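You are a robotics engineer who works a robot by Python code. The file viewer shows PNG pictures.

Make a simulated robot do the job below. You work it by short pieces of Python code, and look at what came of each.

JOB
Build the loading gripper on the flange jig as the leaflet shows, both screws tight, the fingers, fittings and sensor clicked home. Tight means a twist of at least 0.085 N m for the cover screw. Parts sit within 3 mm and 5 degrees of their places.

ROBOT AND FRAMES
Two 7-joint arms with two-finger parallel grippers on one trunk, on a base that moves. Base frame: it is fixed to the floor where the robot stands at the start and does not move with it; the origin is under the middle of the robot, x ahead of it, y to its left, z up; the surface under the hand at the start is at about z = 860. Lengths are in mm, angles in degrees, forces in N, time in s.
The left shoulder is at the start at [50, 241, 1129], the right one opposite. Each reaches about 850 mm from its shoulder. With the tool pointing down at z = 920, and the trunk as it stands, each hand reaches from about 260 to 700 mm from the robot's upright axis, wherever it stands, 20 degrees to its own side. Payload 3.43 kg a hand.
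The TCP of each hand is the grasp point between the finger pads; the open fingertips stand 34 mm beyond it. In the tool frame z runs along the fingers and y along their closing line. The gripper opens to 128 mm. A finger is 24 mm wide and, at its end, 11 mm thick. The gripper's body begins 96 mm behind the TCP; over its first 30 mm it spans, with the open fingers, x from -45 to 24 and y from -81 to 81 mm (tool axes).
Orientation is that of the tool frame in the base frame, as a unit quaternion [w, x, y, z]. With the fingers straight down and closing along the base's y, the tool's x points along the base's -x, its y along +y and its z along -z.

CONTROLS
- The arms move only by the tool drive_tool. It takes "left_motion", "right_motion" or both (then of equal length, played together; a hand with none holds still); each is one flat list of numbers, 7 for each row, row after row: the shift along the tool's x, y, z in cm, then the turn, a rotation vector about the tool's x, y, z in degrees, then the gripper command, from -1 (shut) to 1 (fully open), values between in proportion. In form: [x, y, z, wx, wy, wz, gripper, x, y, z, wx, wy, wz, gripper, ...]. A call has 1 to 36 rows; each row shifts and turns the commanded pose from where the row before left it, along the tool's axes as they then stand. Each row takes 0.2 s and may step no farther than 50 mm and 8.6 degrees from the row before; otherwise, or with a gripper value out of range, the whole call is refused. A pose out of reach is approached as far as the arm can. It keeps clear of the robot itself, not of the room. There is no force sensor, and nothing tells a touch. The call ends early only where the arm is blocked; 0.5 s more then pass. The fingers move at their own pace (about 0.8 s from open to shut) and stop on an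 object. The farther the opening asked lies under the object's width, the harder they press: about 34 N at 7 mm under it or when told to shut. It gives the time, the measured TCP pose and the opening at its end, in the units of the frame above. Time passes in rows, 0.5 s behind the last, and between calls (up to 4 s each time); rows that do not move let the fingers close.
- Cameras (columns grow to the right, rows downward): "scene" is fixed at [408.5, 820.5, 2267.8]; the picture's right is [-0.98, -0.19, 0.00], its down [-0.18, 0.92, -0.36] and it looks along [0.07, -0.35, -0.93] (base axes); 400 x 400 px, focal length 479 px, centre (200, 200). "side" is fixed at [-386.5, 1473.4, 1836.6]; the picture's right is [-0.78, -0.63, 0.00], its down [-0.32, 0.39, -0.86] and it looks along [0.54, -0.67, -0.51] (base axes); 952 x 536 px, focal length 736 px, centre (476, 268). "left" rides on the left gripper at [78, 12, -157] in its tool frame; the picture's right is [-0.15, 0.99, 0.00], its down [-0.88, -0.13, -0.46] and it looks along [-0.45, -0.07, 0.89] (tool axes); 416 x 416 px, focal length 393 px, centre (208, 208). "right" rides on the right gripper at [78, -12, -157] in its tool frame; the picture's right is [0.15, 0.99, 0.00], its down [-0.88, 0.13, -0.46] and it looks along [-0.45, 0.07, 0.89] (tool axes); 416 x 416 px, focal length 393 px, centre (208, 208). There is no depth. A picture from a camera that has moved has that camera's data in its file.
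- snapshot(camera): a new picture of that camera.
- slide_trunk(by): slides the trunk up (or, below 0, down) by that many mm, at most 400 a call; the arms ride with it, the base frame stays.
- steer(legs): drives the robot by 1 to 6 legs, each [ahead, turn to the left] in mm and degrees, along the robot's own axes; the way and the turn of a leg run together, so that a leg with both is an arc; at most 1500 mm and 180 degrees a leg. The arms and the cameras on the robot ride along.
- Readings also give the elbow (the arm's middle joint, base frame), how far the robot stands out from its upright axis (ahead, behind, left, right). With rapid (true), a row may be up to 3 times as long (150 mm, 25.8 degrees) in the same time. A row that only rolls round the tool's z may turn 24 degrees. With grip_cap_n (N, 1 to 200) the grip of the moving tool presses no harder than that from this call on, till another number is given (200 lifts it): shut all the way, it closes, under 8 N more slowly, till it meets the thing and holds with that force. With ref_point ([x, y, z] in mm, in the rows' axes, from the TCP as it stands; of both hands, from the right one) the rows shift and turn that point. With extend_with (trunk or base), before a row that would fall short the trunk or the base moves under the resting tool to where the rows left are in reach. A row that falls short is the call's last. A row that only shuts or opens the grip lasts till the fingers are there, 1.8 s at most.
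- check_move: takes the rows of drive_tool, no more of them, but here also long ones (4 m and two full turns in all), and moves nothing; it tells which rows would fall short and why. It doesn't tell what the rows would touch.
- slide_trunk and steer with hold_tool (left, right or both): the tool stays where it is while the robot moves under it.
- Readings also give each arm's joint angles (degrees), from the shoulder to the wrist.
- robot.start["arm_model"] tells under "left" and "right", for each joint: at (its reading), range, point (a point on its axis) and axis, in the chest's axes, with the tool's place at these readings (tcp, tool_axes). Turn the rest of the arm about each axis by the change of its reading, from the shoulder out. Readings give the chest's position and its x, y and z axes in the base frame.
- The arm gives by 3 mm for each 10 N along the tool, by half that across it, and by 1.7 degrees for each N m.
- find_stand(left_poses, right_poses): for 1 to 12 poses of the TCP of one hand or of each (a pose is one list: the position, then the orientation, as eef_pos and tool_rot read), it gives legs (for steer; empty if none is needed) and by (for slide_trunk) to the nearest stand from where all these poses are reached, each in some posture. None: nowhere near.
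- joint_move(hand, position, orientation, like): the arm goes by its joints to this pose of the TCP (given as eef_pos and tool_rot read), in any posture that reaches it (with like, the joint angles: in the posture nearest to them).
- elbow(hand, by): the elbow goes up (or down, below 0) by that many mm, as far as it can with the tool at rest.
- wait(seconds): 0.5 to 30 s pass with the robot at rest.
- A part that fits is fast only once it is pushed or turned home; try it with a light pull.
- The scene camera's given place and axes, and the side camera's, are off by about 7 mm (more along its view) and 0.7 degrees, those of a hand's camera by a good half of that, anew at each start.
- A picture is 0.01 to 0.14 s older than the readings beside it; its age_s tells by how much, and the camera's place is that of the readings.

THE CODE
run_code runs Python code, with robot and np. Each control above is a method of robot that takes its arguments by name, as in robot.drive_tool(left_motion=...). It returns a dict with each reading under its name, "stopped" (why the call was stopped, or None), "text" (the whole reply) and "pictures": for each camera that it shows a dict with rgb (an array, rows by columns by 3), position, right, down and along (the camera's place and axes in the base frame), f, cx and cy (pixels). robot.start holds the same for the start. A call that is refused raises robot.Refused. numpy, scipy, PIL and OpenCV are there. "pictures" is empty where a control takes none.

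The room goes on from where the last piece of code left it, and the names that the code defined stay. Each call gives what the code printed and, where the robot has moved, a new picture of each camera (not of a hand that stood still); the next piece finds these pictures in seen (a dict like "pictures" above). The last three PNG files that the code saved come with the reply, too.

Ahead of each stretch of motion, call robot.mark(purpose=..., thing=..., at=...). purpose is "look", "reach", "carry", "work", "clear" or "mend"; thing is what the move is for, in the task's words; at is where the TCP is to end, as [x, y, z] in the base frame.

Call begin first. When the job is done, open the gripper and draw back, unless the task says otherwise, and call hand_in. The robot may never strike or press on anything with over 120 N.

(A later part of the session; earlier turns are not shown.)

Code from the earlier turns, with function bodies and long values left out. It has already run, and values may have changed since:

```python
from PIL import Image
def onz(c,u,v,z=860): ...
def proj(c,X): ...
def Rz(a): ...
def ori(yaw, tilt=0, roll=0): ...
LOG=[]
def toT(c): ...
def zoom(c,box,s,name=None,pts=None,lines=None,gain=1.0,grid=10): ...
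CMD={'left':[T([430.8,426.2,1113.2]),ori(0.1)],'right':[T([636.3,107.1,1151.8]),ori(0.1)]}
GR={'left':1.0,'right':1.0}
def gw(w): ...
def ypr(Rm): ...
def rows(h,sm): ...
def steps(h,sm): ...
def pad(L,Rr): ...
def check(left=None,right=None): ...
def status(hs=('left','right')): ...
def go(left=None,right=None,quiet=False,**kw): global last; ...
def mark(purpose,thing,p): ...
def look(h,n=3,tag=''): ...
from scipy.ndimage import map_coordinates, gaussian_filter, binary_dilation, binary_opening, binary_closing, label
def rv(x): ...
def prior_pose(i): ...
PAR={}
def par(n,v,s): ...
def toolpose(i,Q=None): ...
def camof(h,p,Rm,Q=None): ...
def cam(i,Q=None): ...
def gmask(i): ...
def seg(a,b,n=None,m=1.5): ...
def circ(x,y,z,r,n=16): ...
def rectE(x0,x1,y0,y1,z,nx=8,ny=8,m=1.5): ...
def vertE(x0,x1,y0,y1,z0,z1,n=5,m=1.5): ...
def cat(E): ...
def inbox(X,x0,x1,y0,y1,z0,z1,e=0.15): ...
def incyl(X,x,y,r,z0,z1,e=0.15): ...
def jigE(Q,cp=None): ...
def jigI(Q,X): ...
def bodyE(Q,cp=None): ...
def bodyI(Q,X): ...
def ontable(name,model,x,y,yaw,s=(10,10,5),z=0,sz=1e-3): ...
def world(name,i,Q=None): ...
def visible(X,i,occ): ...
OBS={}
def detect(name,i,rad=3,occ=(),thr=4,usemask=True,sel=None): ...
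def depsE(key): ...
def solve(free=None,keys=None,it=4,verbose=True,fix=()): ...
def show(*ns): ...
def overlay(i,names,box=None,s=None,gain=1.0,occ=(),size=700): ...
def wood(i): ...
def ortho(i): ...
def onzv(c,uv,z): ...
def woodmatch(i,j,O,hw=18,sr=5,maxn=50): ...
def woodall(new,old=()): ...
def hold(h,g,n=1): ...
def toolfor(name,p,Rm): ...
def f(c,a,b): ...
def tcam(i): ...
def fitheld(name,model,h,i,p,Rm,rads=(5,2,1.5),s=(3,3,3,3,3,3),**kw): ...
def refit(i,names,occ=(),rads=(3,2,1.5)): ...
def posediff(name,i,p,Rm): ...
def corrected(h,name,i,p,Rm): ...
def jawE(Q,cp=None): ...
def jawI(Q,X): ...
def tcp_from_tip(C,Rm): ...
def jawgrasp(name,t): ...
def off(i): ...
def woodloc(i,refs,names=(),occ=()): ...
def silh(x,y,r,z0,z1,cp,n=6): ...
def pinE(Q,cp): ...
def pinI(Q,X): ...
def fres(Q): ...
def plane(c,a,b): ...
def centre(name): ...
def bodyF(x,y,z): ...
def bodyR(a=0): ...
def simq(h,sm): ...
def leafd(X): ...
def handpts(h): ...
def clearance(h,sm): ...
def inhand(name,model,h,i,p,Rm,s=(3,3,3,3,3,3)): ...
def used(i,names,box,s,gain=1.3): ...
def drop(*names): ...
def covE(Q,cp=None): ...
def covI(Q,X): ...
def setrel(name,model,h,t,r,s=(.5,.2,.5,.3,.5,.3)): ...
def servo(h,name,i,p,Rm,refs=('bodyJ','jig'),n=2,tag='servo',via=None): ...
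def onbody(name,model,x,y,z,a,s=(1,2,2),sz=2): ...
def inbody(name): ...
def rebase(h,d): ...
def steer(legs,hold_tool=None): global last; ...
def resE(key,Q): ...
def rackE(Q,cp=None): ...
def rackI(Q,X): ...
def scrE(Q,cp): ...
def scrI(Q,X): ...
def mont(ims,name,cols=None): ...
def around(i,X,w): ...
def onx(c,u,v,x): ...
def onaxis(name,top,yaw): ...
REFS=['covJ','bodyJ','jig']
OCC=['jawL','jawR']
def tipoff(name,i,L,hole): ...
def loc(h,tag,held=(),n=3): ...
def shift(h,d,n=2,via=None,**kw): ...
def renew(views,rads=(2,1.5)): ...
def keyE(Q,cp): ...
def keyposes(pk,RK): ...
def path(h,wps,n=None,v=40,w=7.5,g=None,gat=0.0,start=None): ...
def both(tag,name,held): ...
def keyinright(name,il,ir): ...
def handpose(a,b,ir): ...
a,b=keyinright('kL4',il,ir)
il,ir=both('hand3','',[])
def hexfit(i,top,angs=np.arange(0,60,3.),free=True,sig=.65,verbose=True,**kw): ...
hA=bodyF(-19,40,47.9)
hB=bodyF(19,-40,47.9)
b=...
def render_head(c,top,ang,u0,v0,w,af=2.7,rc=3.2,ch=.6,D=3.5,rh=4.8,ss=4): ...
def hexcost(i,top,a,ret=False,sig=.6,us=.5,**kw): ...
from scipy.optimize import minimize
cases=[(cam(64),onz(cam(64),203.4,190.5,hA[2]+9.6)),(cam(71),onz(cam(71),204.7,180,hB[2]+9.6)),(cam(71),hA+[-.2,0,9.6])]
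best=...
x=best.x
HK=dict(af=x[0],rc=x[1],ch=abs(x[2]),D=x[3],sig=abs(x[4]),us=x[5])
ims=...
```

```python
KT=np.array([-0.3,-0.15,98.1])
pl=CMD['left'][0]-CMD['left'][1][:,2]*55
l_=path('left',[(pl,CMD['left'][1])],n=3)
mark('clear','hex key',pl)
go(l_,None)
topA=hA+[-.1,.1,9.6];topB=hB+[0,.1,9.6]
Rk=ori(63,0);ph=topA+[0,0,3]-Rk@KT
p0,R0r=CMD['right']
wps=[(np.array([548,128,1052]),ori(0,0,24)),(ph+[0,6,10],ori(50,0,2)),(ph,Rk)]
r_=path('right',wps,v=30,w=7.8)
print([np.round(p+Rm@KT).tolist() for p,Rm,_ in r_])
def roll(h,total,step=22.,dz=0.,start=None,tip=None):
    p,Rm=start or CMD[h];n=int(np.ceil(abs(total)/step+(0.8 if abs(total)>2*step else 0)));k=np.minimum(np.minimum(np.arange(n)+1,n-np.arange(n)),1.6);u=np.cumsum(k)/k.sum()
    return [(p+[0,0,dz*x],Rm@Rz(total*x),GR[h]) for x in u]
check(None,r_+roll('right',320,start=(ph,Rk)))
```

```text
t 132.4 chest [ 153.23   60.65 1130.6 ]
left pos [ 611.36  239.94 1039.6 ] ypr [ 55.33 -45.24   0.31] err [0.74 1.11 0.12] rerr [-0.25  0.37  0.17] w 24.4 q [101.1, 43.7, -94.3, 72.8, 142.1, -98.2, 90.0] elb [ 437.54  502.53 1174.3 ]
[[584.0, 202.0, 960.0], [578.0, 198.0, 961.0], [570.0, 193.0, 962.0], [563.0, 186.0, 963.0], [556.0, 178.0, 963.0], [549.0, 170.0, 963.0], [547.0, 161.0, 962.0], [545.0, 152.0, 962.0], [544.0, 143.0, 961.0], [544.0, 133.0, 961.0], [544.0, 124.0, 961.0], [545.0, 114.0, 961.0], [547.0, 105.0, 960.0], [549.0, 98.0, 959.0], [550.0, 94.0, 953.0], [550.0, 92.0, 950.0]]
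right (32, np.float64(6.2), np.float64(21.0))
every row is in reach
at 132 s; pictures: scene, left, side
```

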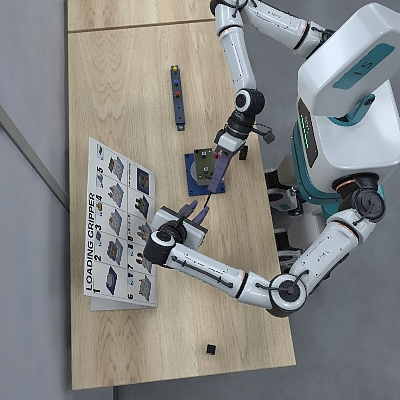

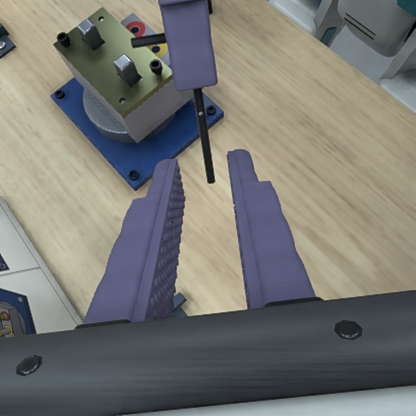

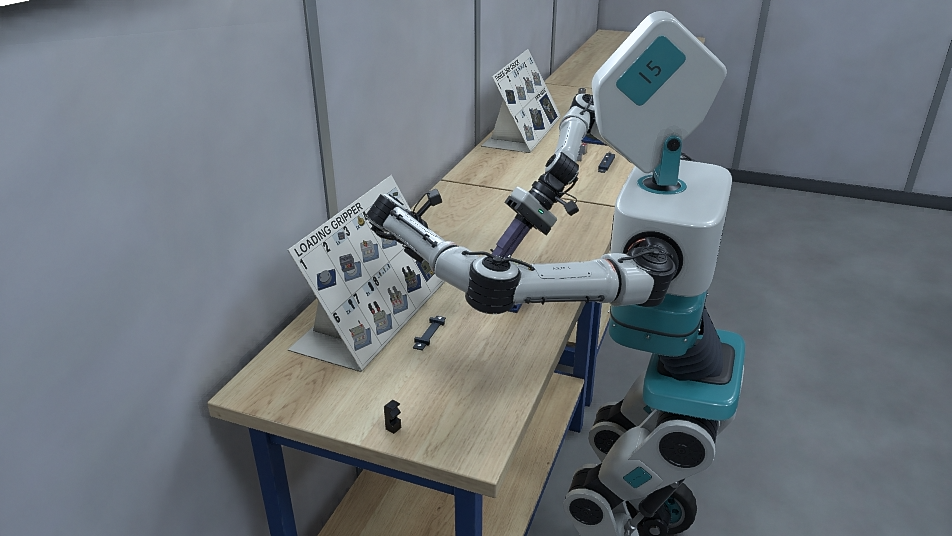

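```python
mark('carry','hex key',ph)
go(None,r_)
il,ir=both('keyA','',[])
for i in (il,ir): refit(i,REFS,OCC+['kR'],rads=(4,3,2,1.5))
def keytip(i,top):
    p,Rm=toolpose(i);d=p+Rm@KT-top;print('key tip - socket',d,'yaw',ypr(Rm));return d
d=keytip(ir,topA)
def keyshot(il,ir,top,name='a.png'):
    p,Rm=toolpose(ir);a=np.radians(60*np.arange(7));tip=p+(KT+np.c_[2.89*np.cos(a),2.89*np.sin(a),0*a])@Rm.T
    a=np.arange(25)*np.pi/12;ring=top+np.c_[4.8*np.cos(a),4.8*np.sin(a),0*a]
    ims=[zoom(cam(i),around(i,top,w),700/2/w,gain=2,grid=5,pts=proj(cam(i),np.r_[tip,ring[::2]])) for i,w in((ir,20),(il,20)) if i is not None]
    mont(ims,name)
keyshot(il,ir,topA)
```

```text
t 136.1 chest [ 153.32   60.62 1130.8 ]
right pos [ 550.45   91.67 1048.3 ] ypr [63.43 -0.01  0.16] err [ 0.34 -0.54 -0.14] rerr [0.06 0.15 0.43] w 4.6 q [110.9, 7.6, -86.4, 87.9, -69.2, 96.7, -161.1] elb [ 493.62 -202.99 1239.6 ]
view 81 left keyA
view 82 right keyA
view 81 {'covJ': (161, 0.23), 'bodyJ': (137, 0.18), 'jig': (81, 0.22)} dv [-0.22 -0.17  0.62 -0.03  0.06 -0.02] sd [0.18 0.18 0.26] tool-cmd [ 0.92  0.85 -0.3 ]
view 82 {'covJ': (136, 0.3), 'bodyJ': (100, 0.09), 'jig': (49, 0.2)} dv [ 0.08  0.58  0.8   0.02  0.01 -0.09] sd [0.12 0.13 0.2 ] tool-cmd [0.21 0.26 0.49]
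key tip - socket [-0.09  0.34  3.49] yaw [63.33 -0.04  0.17]
at 136 s; pictures: scene, right, side, a.png
```

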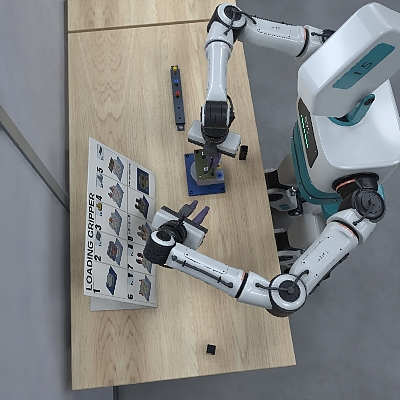

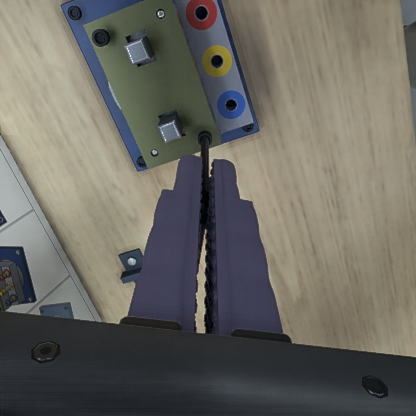

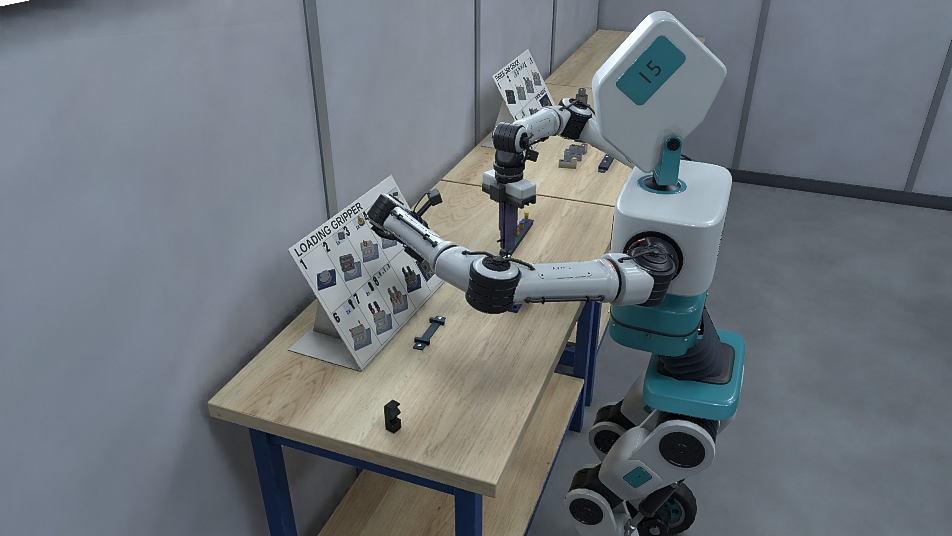

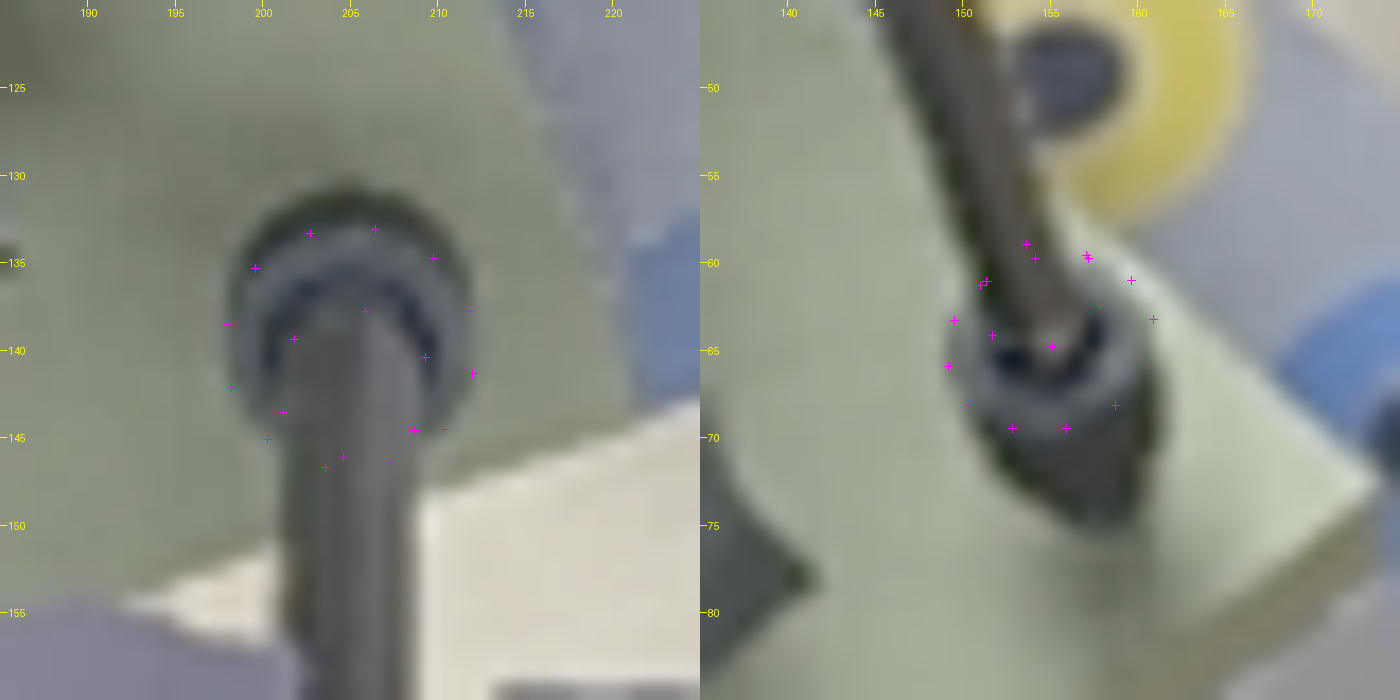

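```python
mark('work','cover screw',CMD['right'][0]-[0,0,7.3])
shift('right',[0.05,-0.25,-7.3],n=3)
def keylook(tag,top):
    il,ir=both(tag,'',[])
    import io,contextlib
    with contextlib.redirect_stdout(io.StringIO()):
        for i in (il,ir): refit(i,REFS,OCC+['kR'],rads=(4,3,2,1.5))
    print('tool-cmd',off(ir),'res',{n:round(float(np.median(np.abs(resE((n,ir),PAR)))*.5),2) for n in REFS if (n,ir) in OBS})
    return il,ir,keytip(ir,top)
il,ir,d=keylook('keyA in',topA);keyshot(il,ir,topA)
```

```text
t 137.0 chest [ 153.23   60.65 1130.8 ]
right pos [ 550.41   92.21 1042.3 ] ypr [63.34 -0.01  0.16] err [0.25 0.25 1.16] rerr [0.06 0.15 0.34] w 4.6 q [110.3, 7.8, -86.8, 88.6, -69.7, 96.1, -160.7] elb [ 491.67 -199.78 1240.1 ]
view 83 left keyA in
view 84 right keyA in
tool-cmd [0.34 0.22 1.84] res {'covJ': 0.31, 'bodyJ': 0.1, 'jig': 0.18}
key tip - socket [-0.01 -0.03 -2.46] yaw [63.27 -0.1   0.21]
at 137 s; pictures: scene, right, side, a.png
```

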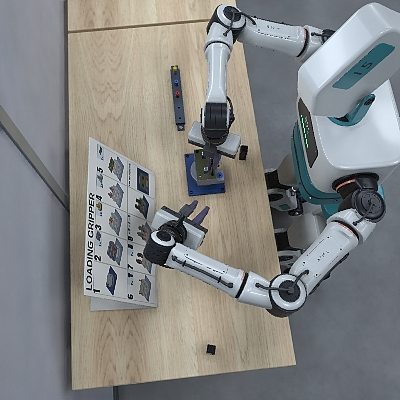

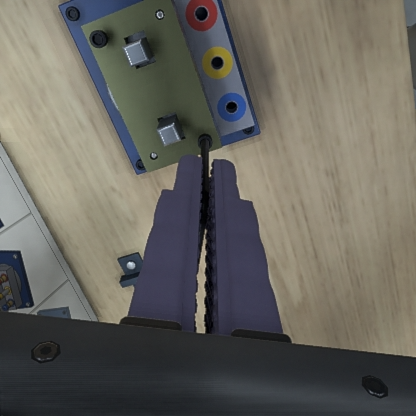

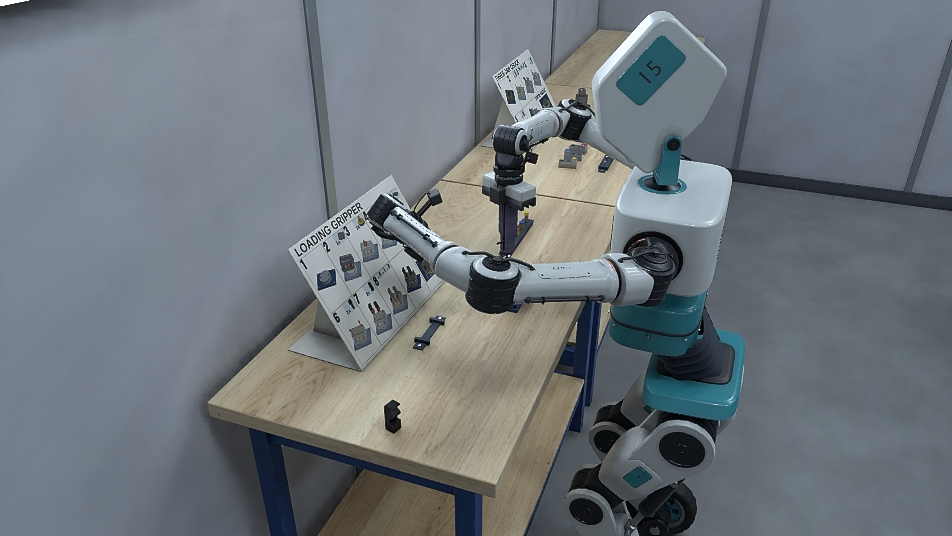

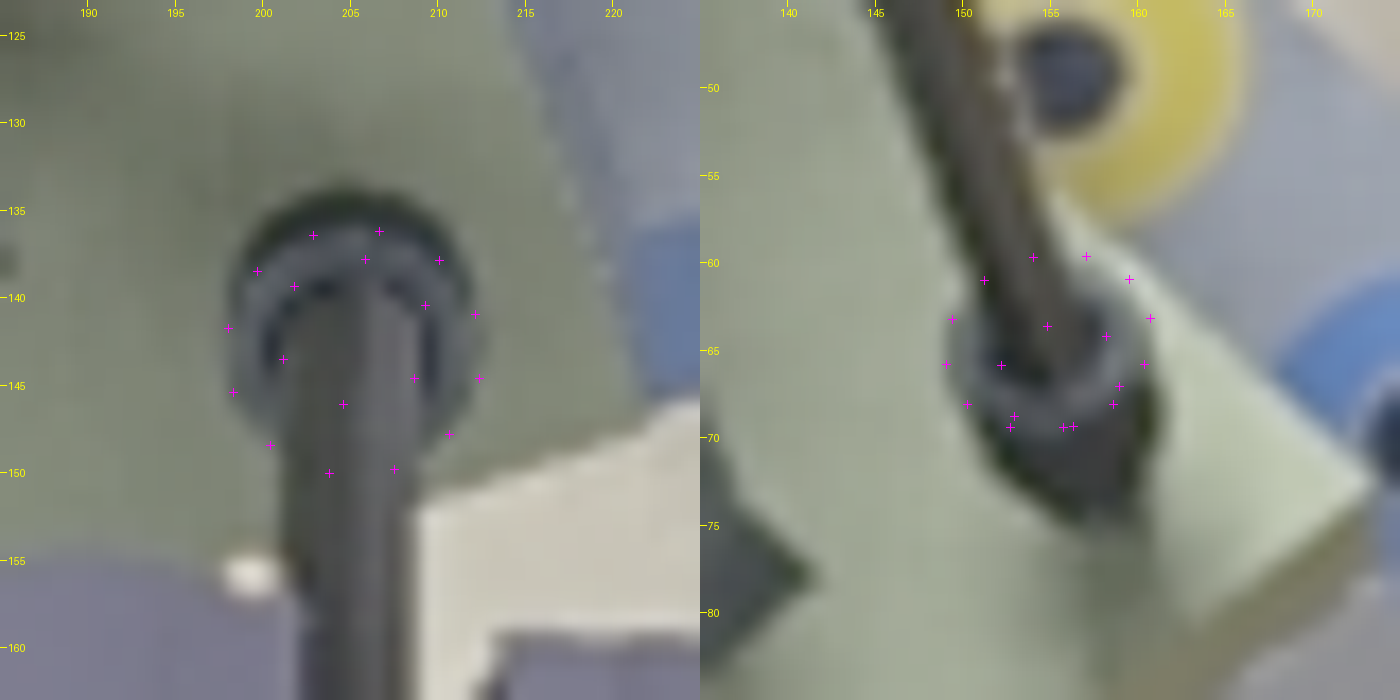

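```python
def stroke(total,push=0.,step=22.):
    p,Rm=CMD['right'];s=[]
    if push:
        s=[(p-[0,0,push],Rm@Rz(np.sign(total)*6),GR['right'])];total-=np.sign(total)*6
    s+=roll('right',total,step,start=s[-1][:2] if s else None)
    return go(None,s)
mark('work','cover screw',CMD['right'][0]-[0,0,1])
stroke(300,push=1.0)
il,ir,d=keylook('A1',topA);keyshot(il,ir,topA)
```

```text
t 140.6 chest [ 153.04   60.71 1130.6 ]
right pos [ 549.51   90.28 1040.6 ] ypr [123.12   0.29  -0.14] err [-0.65 -1.67  0.46] rerr [0.32 0.05 0.12] w 4.6 q [145.1, -3.5, -129.0, 89.1, -26.3, 67.1, 114.2] elb [ 391.13 -143.53 1374.4 ]
view 85 left A1
view 86 right A1
tool-cmd [ 0.16 -0.48  1.22] res {'covJ': 0.27, 'bodyJ': 0.15, 'jig': 0.22}
key tip - socket [-0.2  -0.07 -4.07] yaw [123.21   0.29  -0.12]
at 141 s; pictures: scene, right, side, a.png
```

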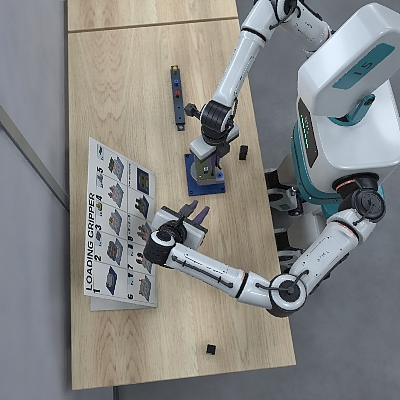

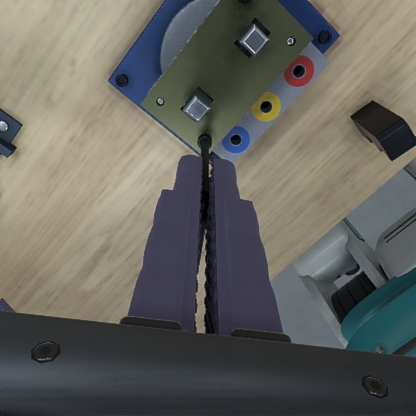

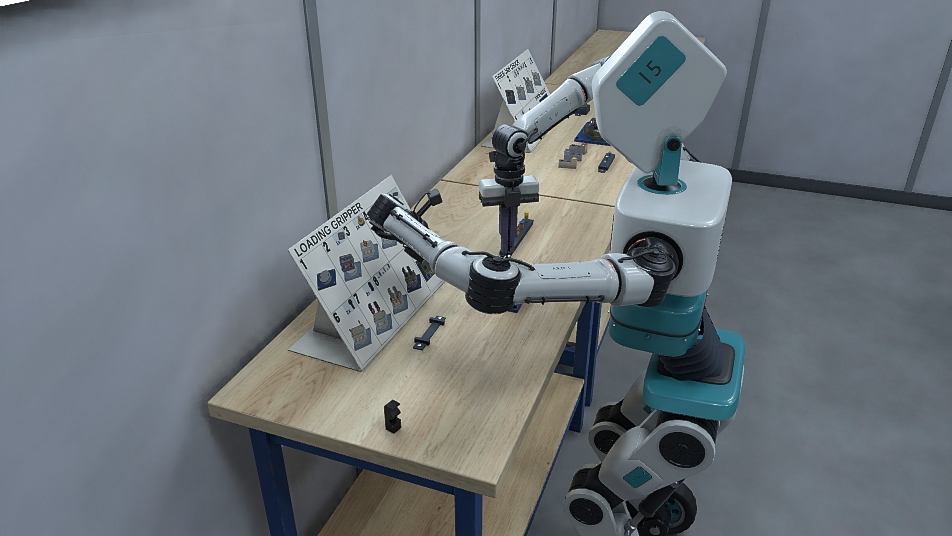

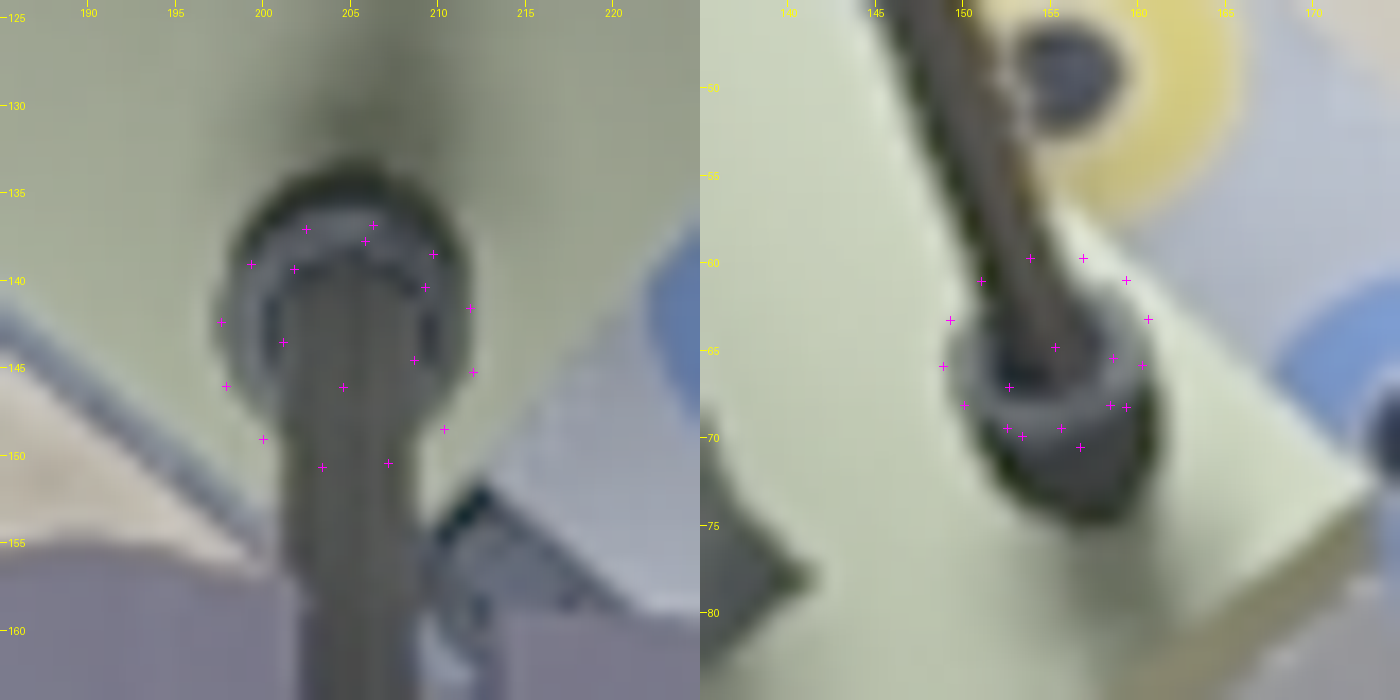

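```python
def rewind(back,top,depth_now,tag):
    """lift the key clear, turn back, look; top = present top of the head"""
    p,Rm=CMD['right'];pre=off(len(LOG)-1)[2]-0.4;up=p+[0,0,max(pre,0)+depth_now+2.0]
    s=[(p+(up-p)*.5,Rm@Rz(-1),GR['right']),(up,Rm@Rz(-2),GR['right']),(up,Rm@Rz(-2),GR['right'])]
    s+=roll('right',-back,start=s[-1][:2])
    go(None,s);return keylook(tag,top)
def insert(d,top,tag,pre=1.2):
    shift('right',[-d[0]*.8,-d[1]*.8,-d[2]-2.5-pre],n=3,via=[-d[0]*.8,-d[1]*.8,-max(d[2]-1.0,0)])
    return keylook(tag,top)
tA=topA-[0,0,1.6]
il,ir,d=rewind(300,tA,2.5,'A1 back')
keyshot(il,ir,tA,'a.png')
if np.hypot(d[0],d[1])<1.5 and d[2]>0.8:
    il,ir,d=insert(d,tA,'A2 in');keyshot(il,ir,tA,'b.png')
```

```text
t 144.5 chest [ 154.05   60.61 1128.8 ]
right pos [ 551.61   91.   1044.8 ] ypr [65.3  -0.02  0.32] err [ 1.45 -0.95 -0.66] rerr [0.12 0.3  0.3 ] w 4.6 q [108.7, 7.7, -84.1, 88.2, -71.3, 98.5, -162.2] elb [ 494.87 -199.92 1230.5 ]
view 87 left A1 back
view 88 right A1 back
tool-cmd [ 0.19 -0.25  0.57] res {'covJ': 0.31, 'bodyJ': 0.17, 'jig': 0.21}
key tip - socket [-0.29 -0.25  2.19] yaw [65.17  0.    0.34]
t 145.3 chest [ 153.86   60.67 1128.9 ]
right pos [ 550.66   90.98 1040.1 ] ypr [65.13  0.21  0.42] err [ 0.27 -1.18  0.53] rerr [0.37 0.29 0.13] w 4.6 q [108.2, 7.8, -84.3, 88.7, -71.7, 98.0, -161.9] elb [ 499.07 -199.53 1227.1 ]
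view 89 left A2 in
view 90 right A2 in
tool-cmd [ 0.25 -0.33  1.77] res {'covJ': 0.27, 'bodyJ': 0.11, 'jig': 0.17}
key tip - socket [ 0.06  0.14 -2.49] yaw [65.2   0.15  0.37]
at 145 s; pictures: scene, right, side, a.png, b.png
```

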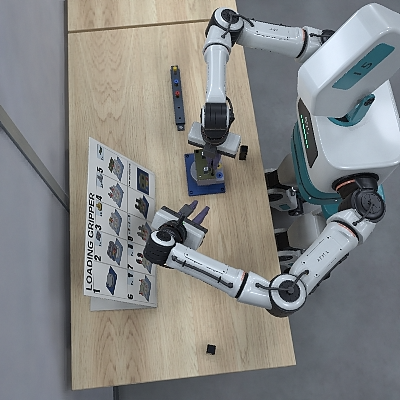

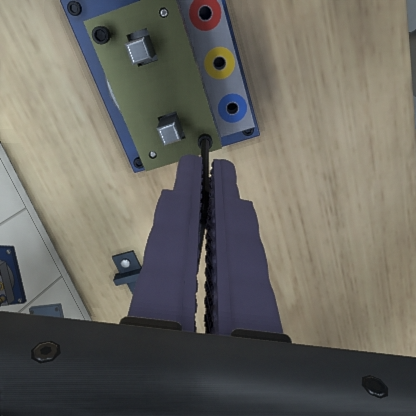

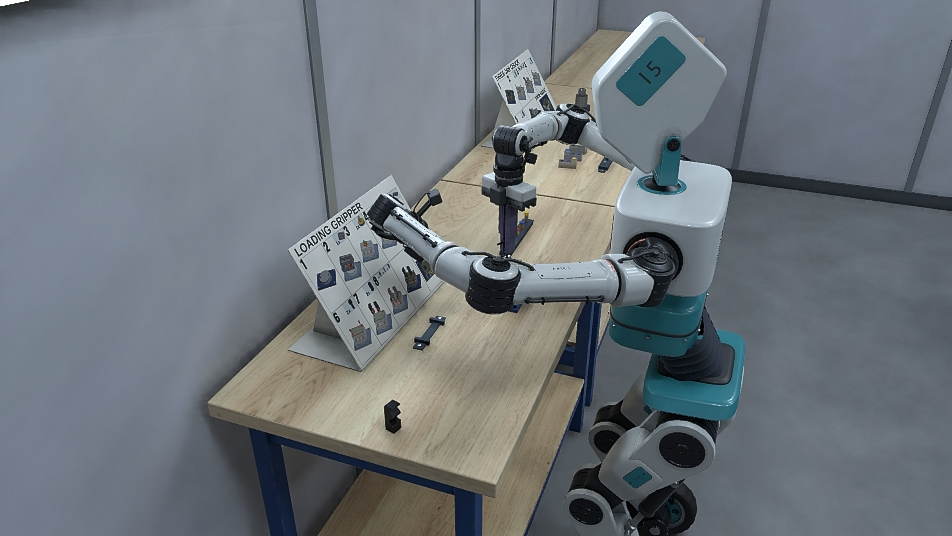

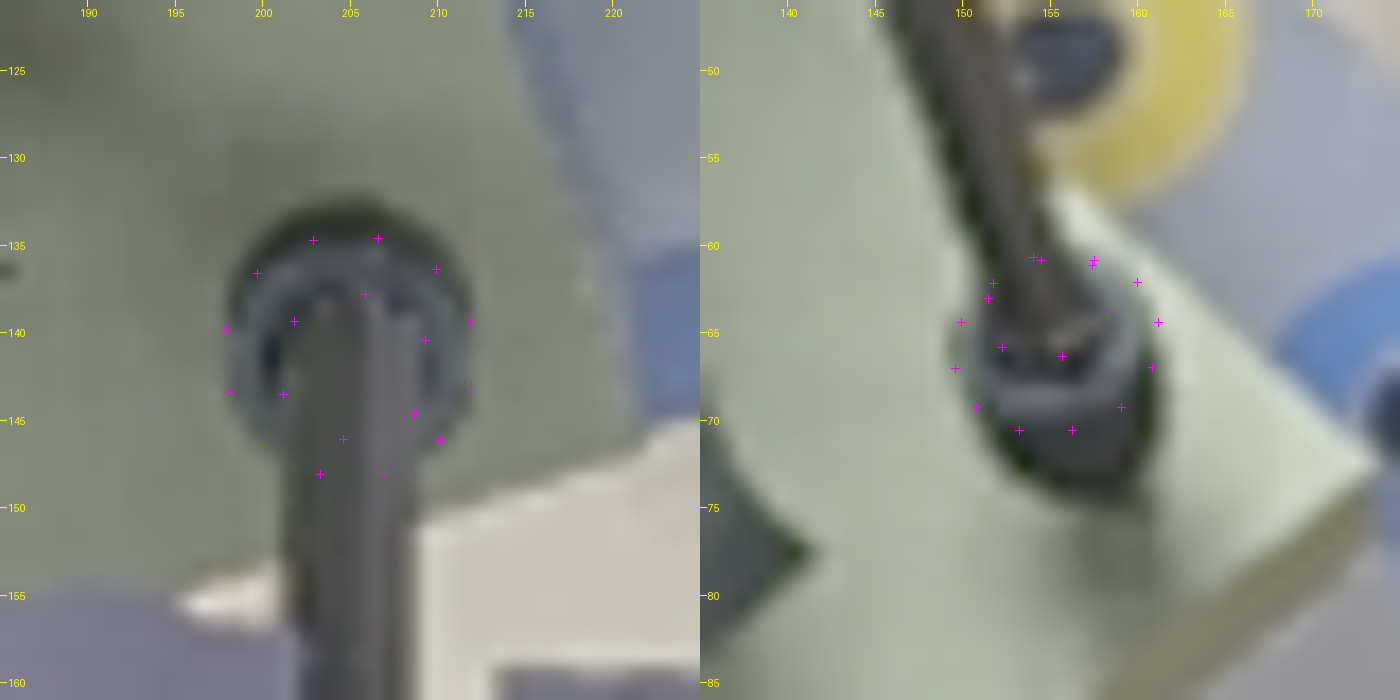

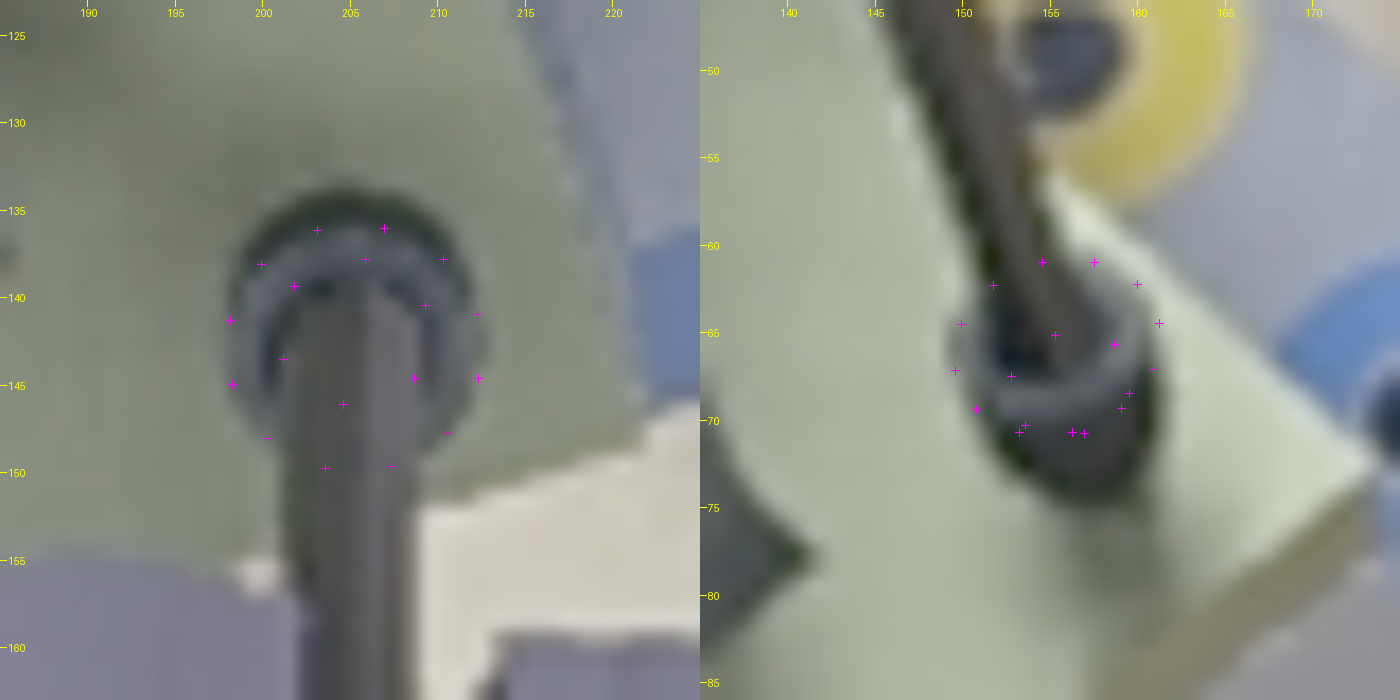

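```python
mark('work','cover screw',CMD['right'][0]-[0,0,1.2])
stroke(300,push=1.2)
il,ir,d=keylook('A2',topA);keyshot(il,ir,topA-[0,0,3.2])
mont([zoom(LOG[k],(143,52,168,80),16,gain=2,grid=5) for k in (81,85,89,il)],'b.png')
```

```text
t 148.9 chest [ 152.88   61.91 1130.1 ]
right pos [ 549.37   91.89 1040.3 ] ypr [125.19   0.11   0.04] err [-1.02 -0.26  1.93] rerr [0.07 0.09 0.19] w 4.6 q [142.7, -2.1, -126.0, 88.8, -30.5, 68.6, 115.0] elb [ 399.1  -154.75 1369.6 ]
view 91 left A2
view 92 right A2
tool-cmd [0.15 0.1  2.  ] res {'covJ': 0.38, 'bodyJ': 0.35, 'jig': 0.25}
key tip - socket [ 0.15  0.27 -5.07] yaw [125.57   0.02  -0.05]
at 149 s; pictures: scene, right, side, a.png, b.png
```

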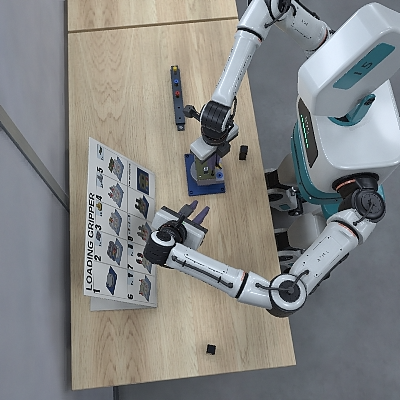

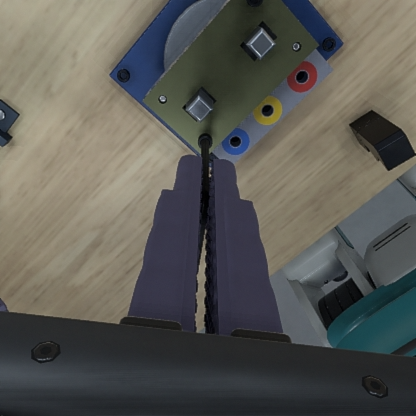

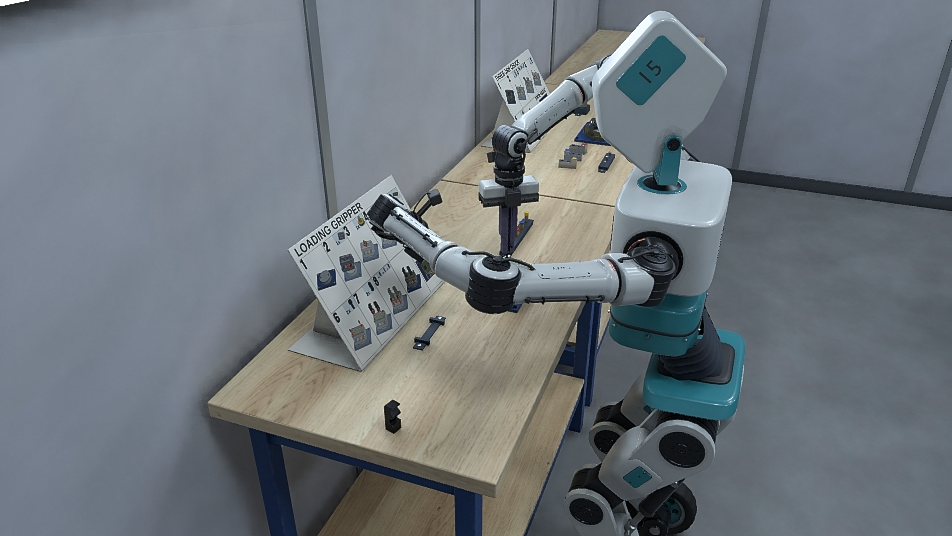

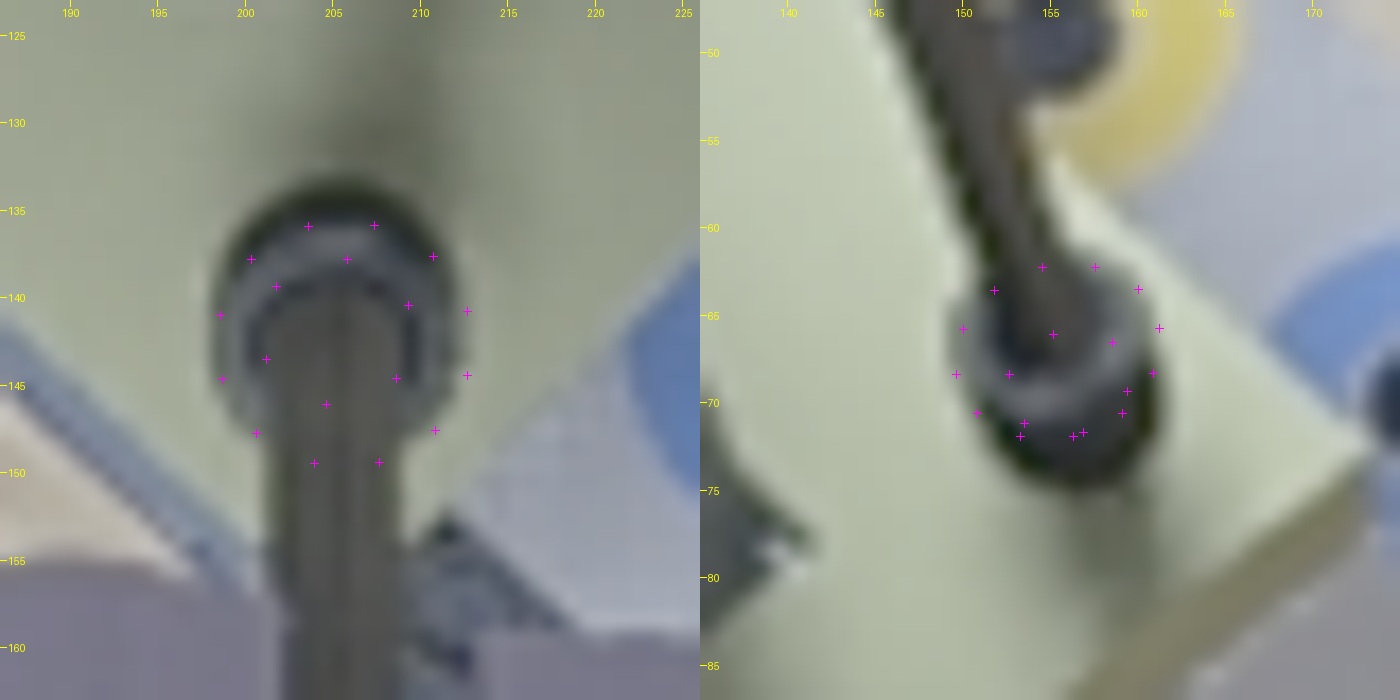

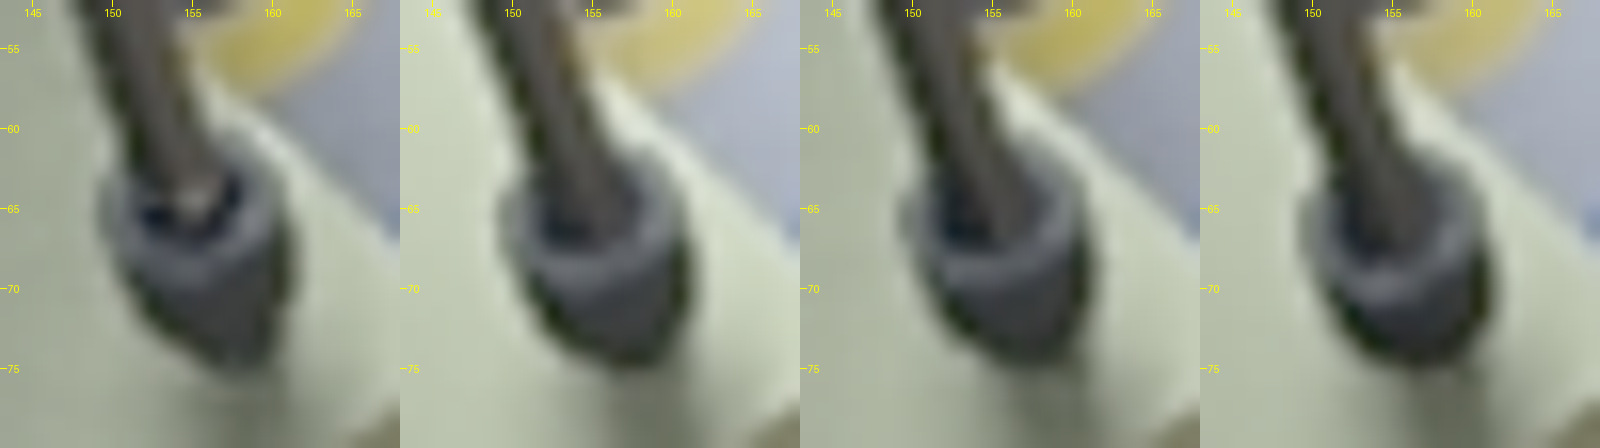

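```python
import inspect
status()
print(topA,topB,off(len(LOG)-1))
topA2=topA-[0,0,2.4]
mark('work','cover screw A',CMD['right'][0])
il,ir,d=rewind(300,topA2,2.6,'A rewind 2')
keyshot(il,ir,topA2)
```

```text
left pos [ 611.11  238.76 1039.8 ] ypr [ 55.38 -45.17   0.43] err [ 0.49 -0.07  0.32] rerr [-0.15  0.4   0.13] w 24.4 q [101.0, 43.7, -94.4, 72.9, 142.0, -98.1, 90.0] elb [ 437.54  502.53 1174.3 ]
right pos [ 549.37   91.89 1040.3 ] ypr [125.19   0.11   0.04] err [-1.02 -0.26  1.93] rerr [0.07 0.09 0.19] w 4.6 q [142.7, -2.1, -126.0, 88.8, -30.5, 68.6, 115.0] elb [ 399.1  -154.75 1369.6 ]
[550.38  92.41 947.34] [589.87  13.08 947.34] [0.15 0.1  2.  ]
t 152.9 chest [ 153.07   61.85 1130.2 ]
right pos [ 548.9    91.72 1044.8 ] ypr [67.32  0.16  0.01] err [-1.49 -0.43  0.23] rerr [ 0.15 -0.06  0.32] w 4.6 q [107.3, 7.6, -82.8, 88.7, -72.8, 99.4, -163.6] elb [ 500.37 -199.72 1222.4 ]
view 93 left A rewind 2
view 94 right A rewind 2
tool-cmd [-0.03 -0.24  0.55] res {'covJ': 0.28, 'bodyJ': 0.12, 'jig': 0.21}
key tip - socket [ 0.37 -0.03  2.08] yaw [67.33  0.16 -0.02]
at 153 s; pictures: scene, right, side, a.png
```

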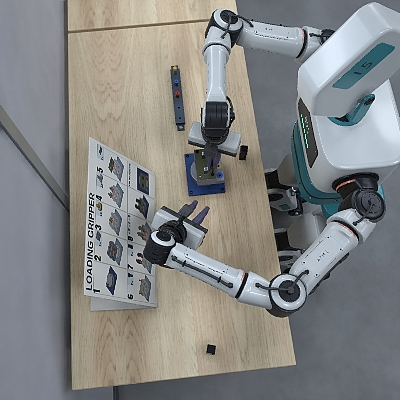

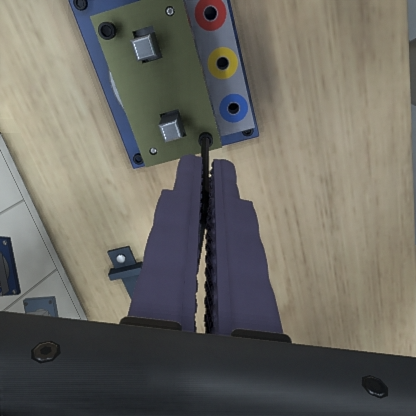

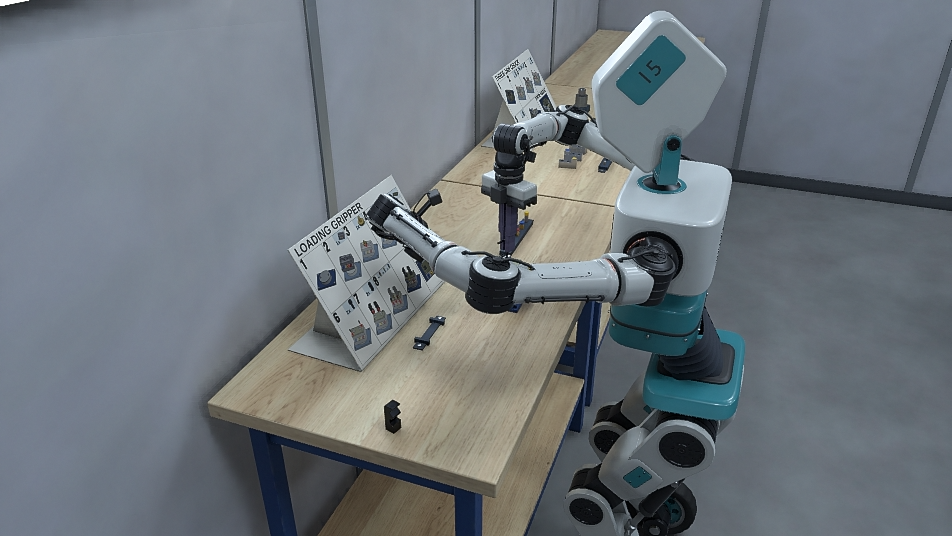

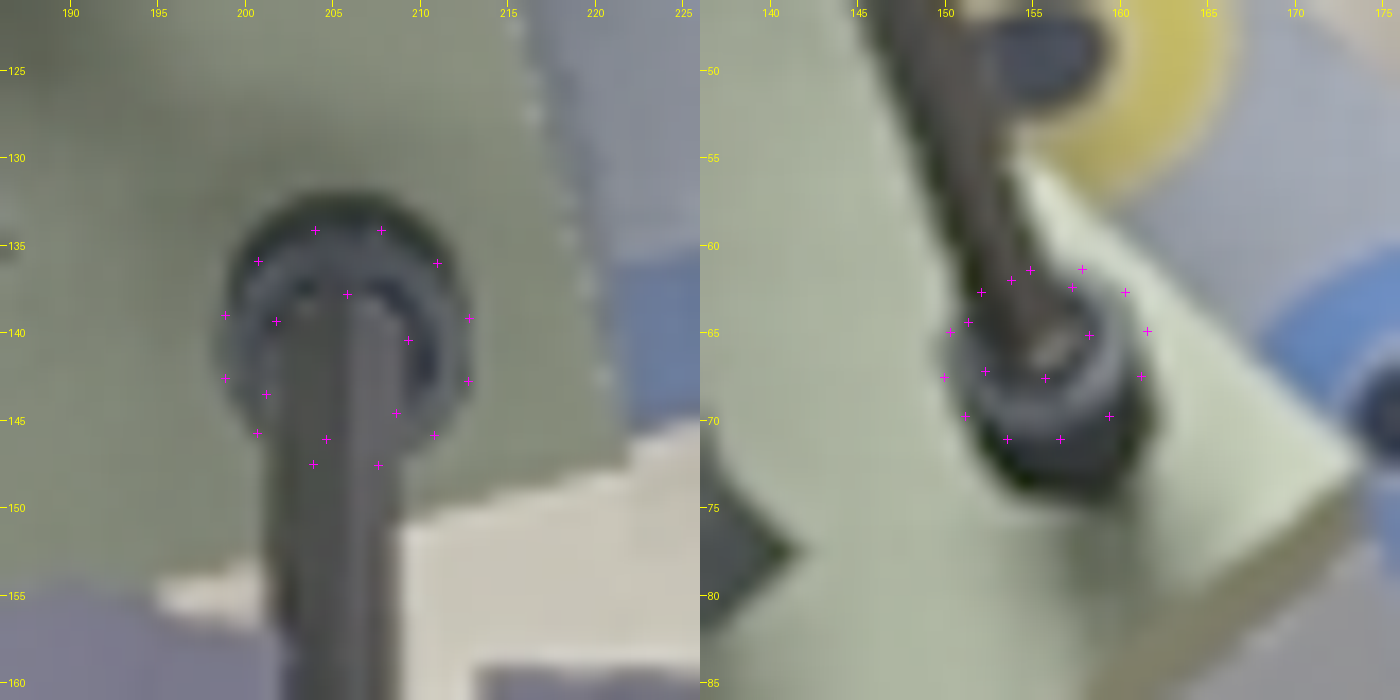

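```python
il,ir,d=insert(d,topA2,'A in 3')
keyshot(il,ir,topA2)
```

```text
t 153.6 chest [ 153.07   61.85 1130.2 ]
right pos [ 550.11   91.56 1040.  ] ypr [67.16  0.24  0.09] err [ 0.01 -0.61  1.21] rerr [ 0.26 -0.01  0.16] w 4.6 q [106.9, 7.7, -83.1, 89.2, -73.2, 98.9, -163.2] elb [ 499.33 -203.8  1223.2 ]
view 95 left A in 3
view 96 right A in 3
tool-cmd [0.14 0.07 1.9 ] res {'covJ': 0.27, 'bodyJ': 0.12, 'jig': 0.2}
key tip - socket [ 0.16  0.39 -2.35] yaw [67.23  0.19  0.05]
at 154 s; pictures: scene, right, side, a.png
```

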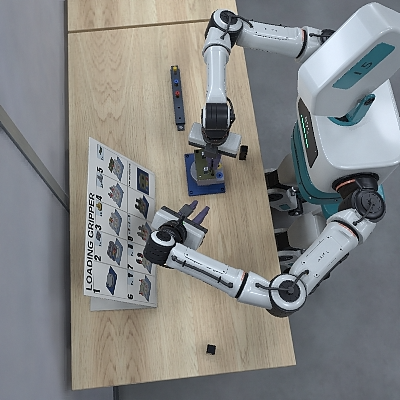

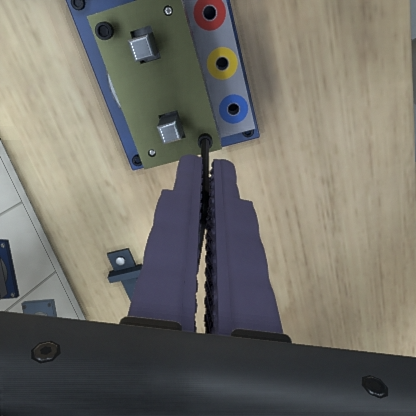

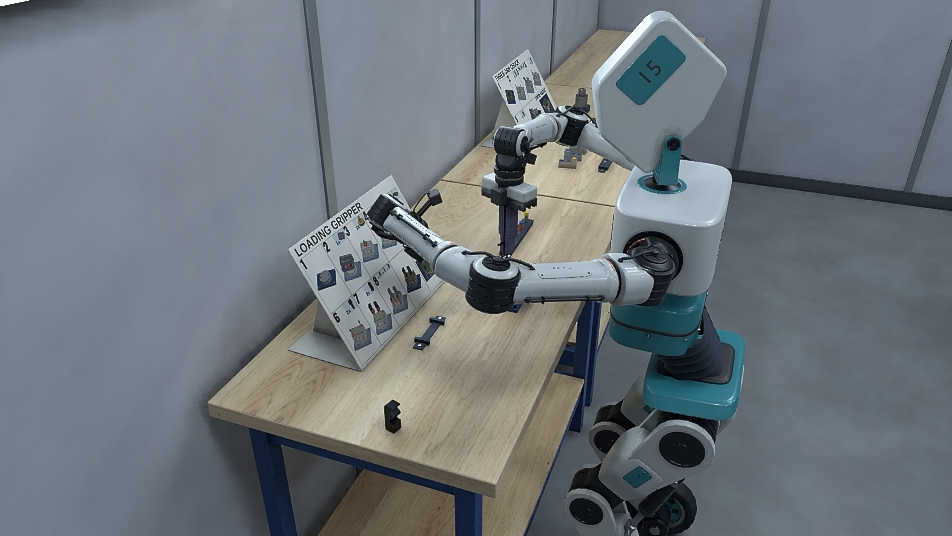

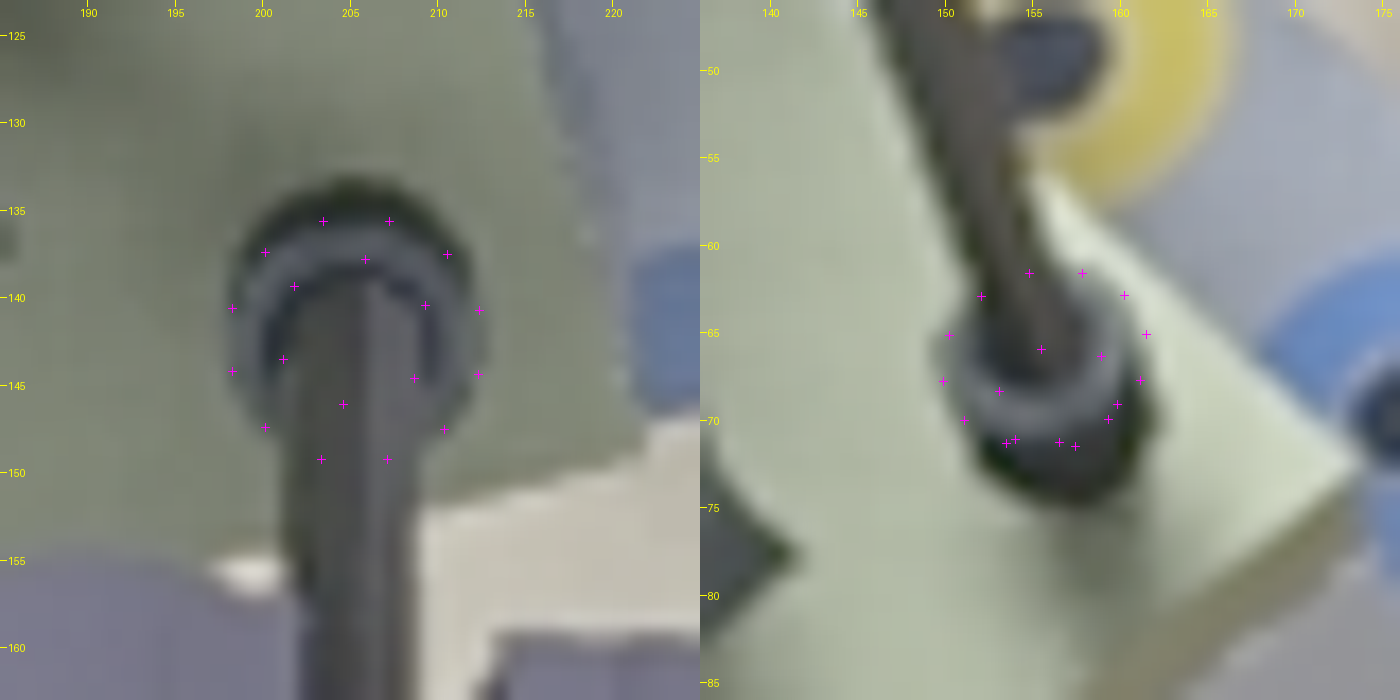

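```python
stroke(200,0.4)
il,ir,d=keylook('A stroke 3a',topA)
keyshot(il,ir,topA-[0,0,3.2])
```

```text
t 156.2 chest [ 153.4    61.22 1129.3 ]
right pos [ 551.02   92.85 1039.5 ] ypr [-132.83   -0.1     0.06] err [0.93 0.67 1.11] rerr [ 0.03 -0.11  0.17] w 4.6 q [127.2, 5.7, -107.2, 88.8, -52.1, 80.4, 27.1] elb [ 454.11 -190.28 1313.4 ]
view 97 left A stroke 3a
view 98 right A stroke 3a
tool-cmd [0.45 0.06 1.68] res {'covJ': 0.25, 'bodyJ': 0.17, 'jig': 0.25}
key tip - socket [-0.17 -0.18 -5.37] yaw [-132.66   -0.03   -0.05]
at 156 s; pictures: scene, right, side, a.png
```

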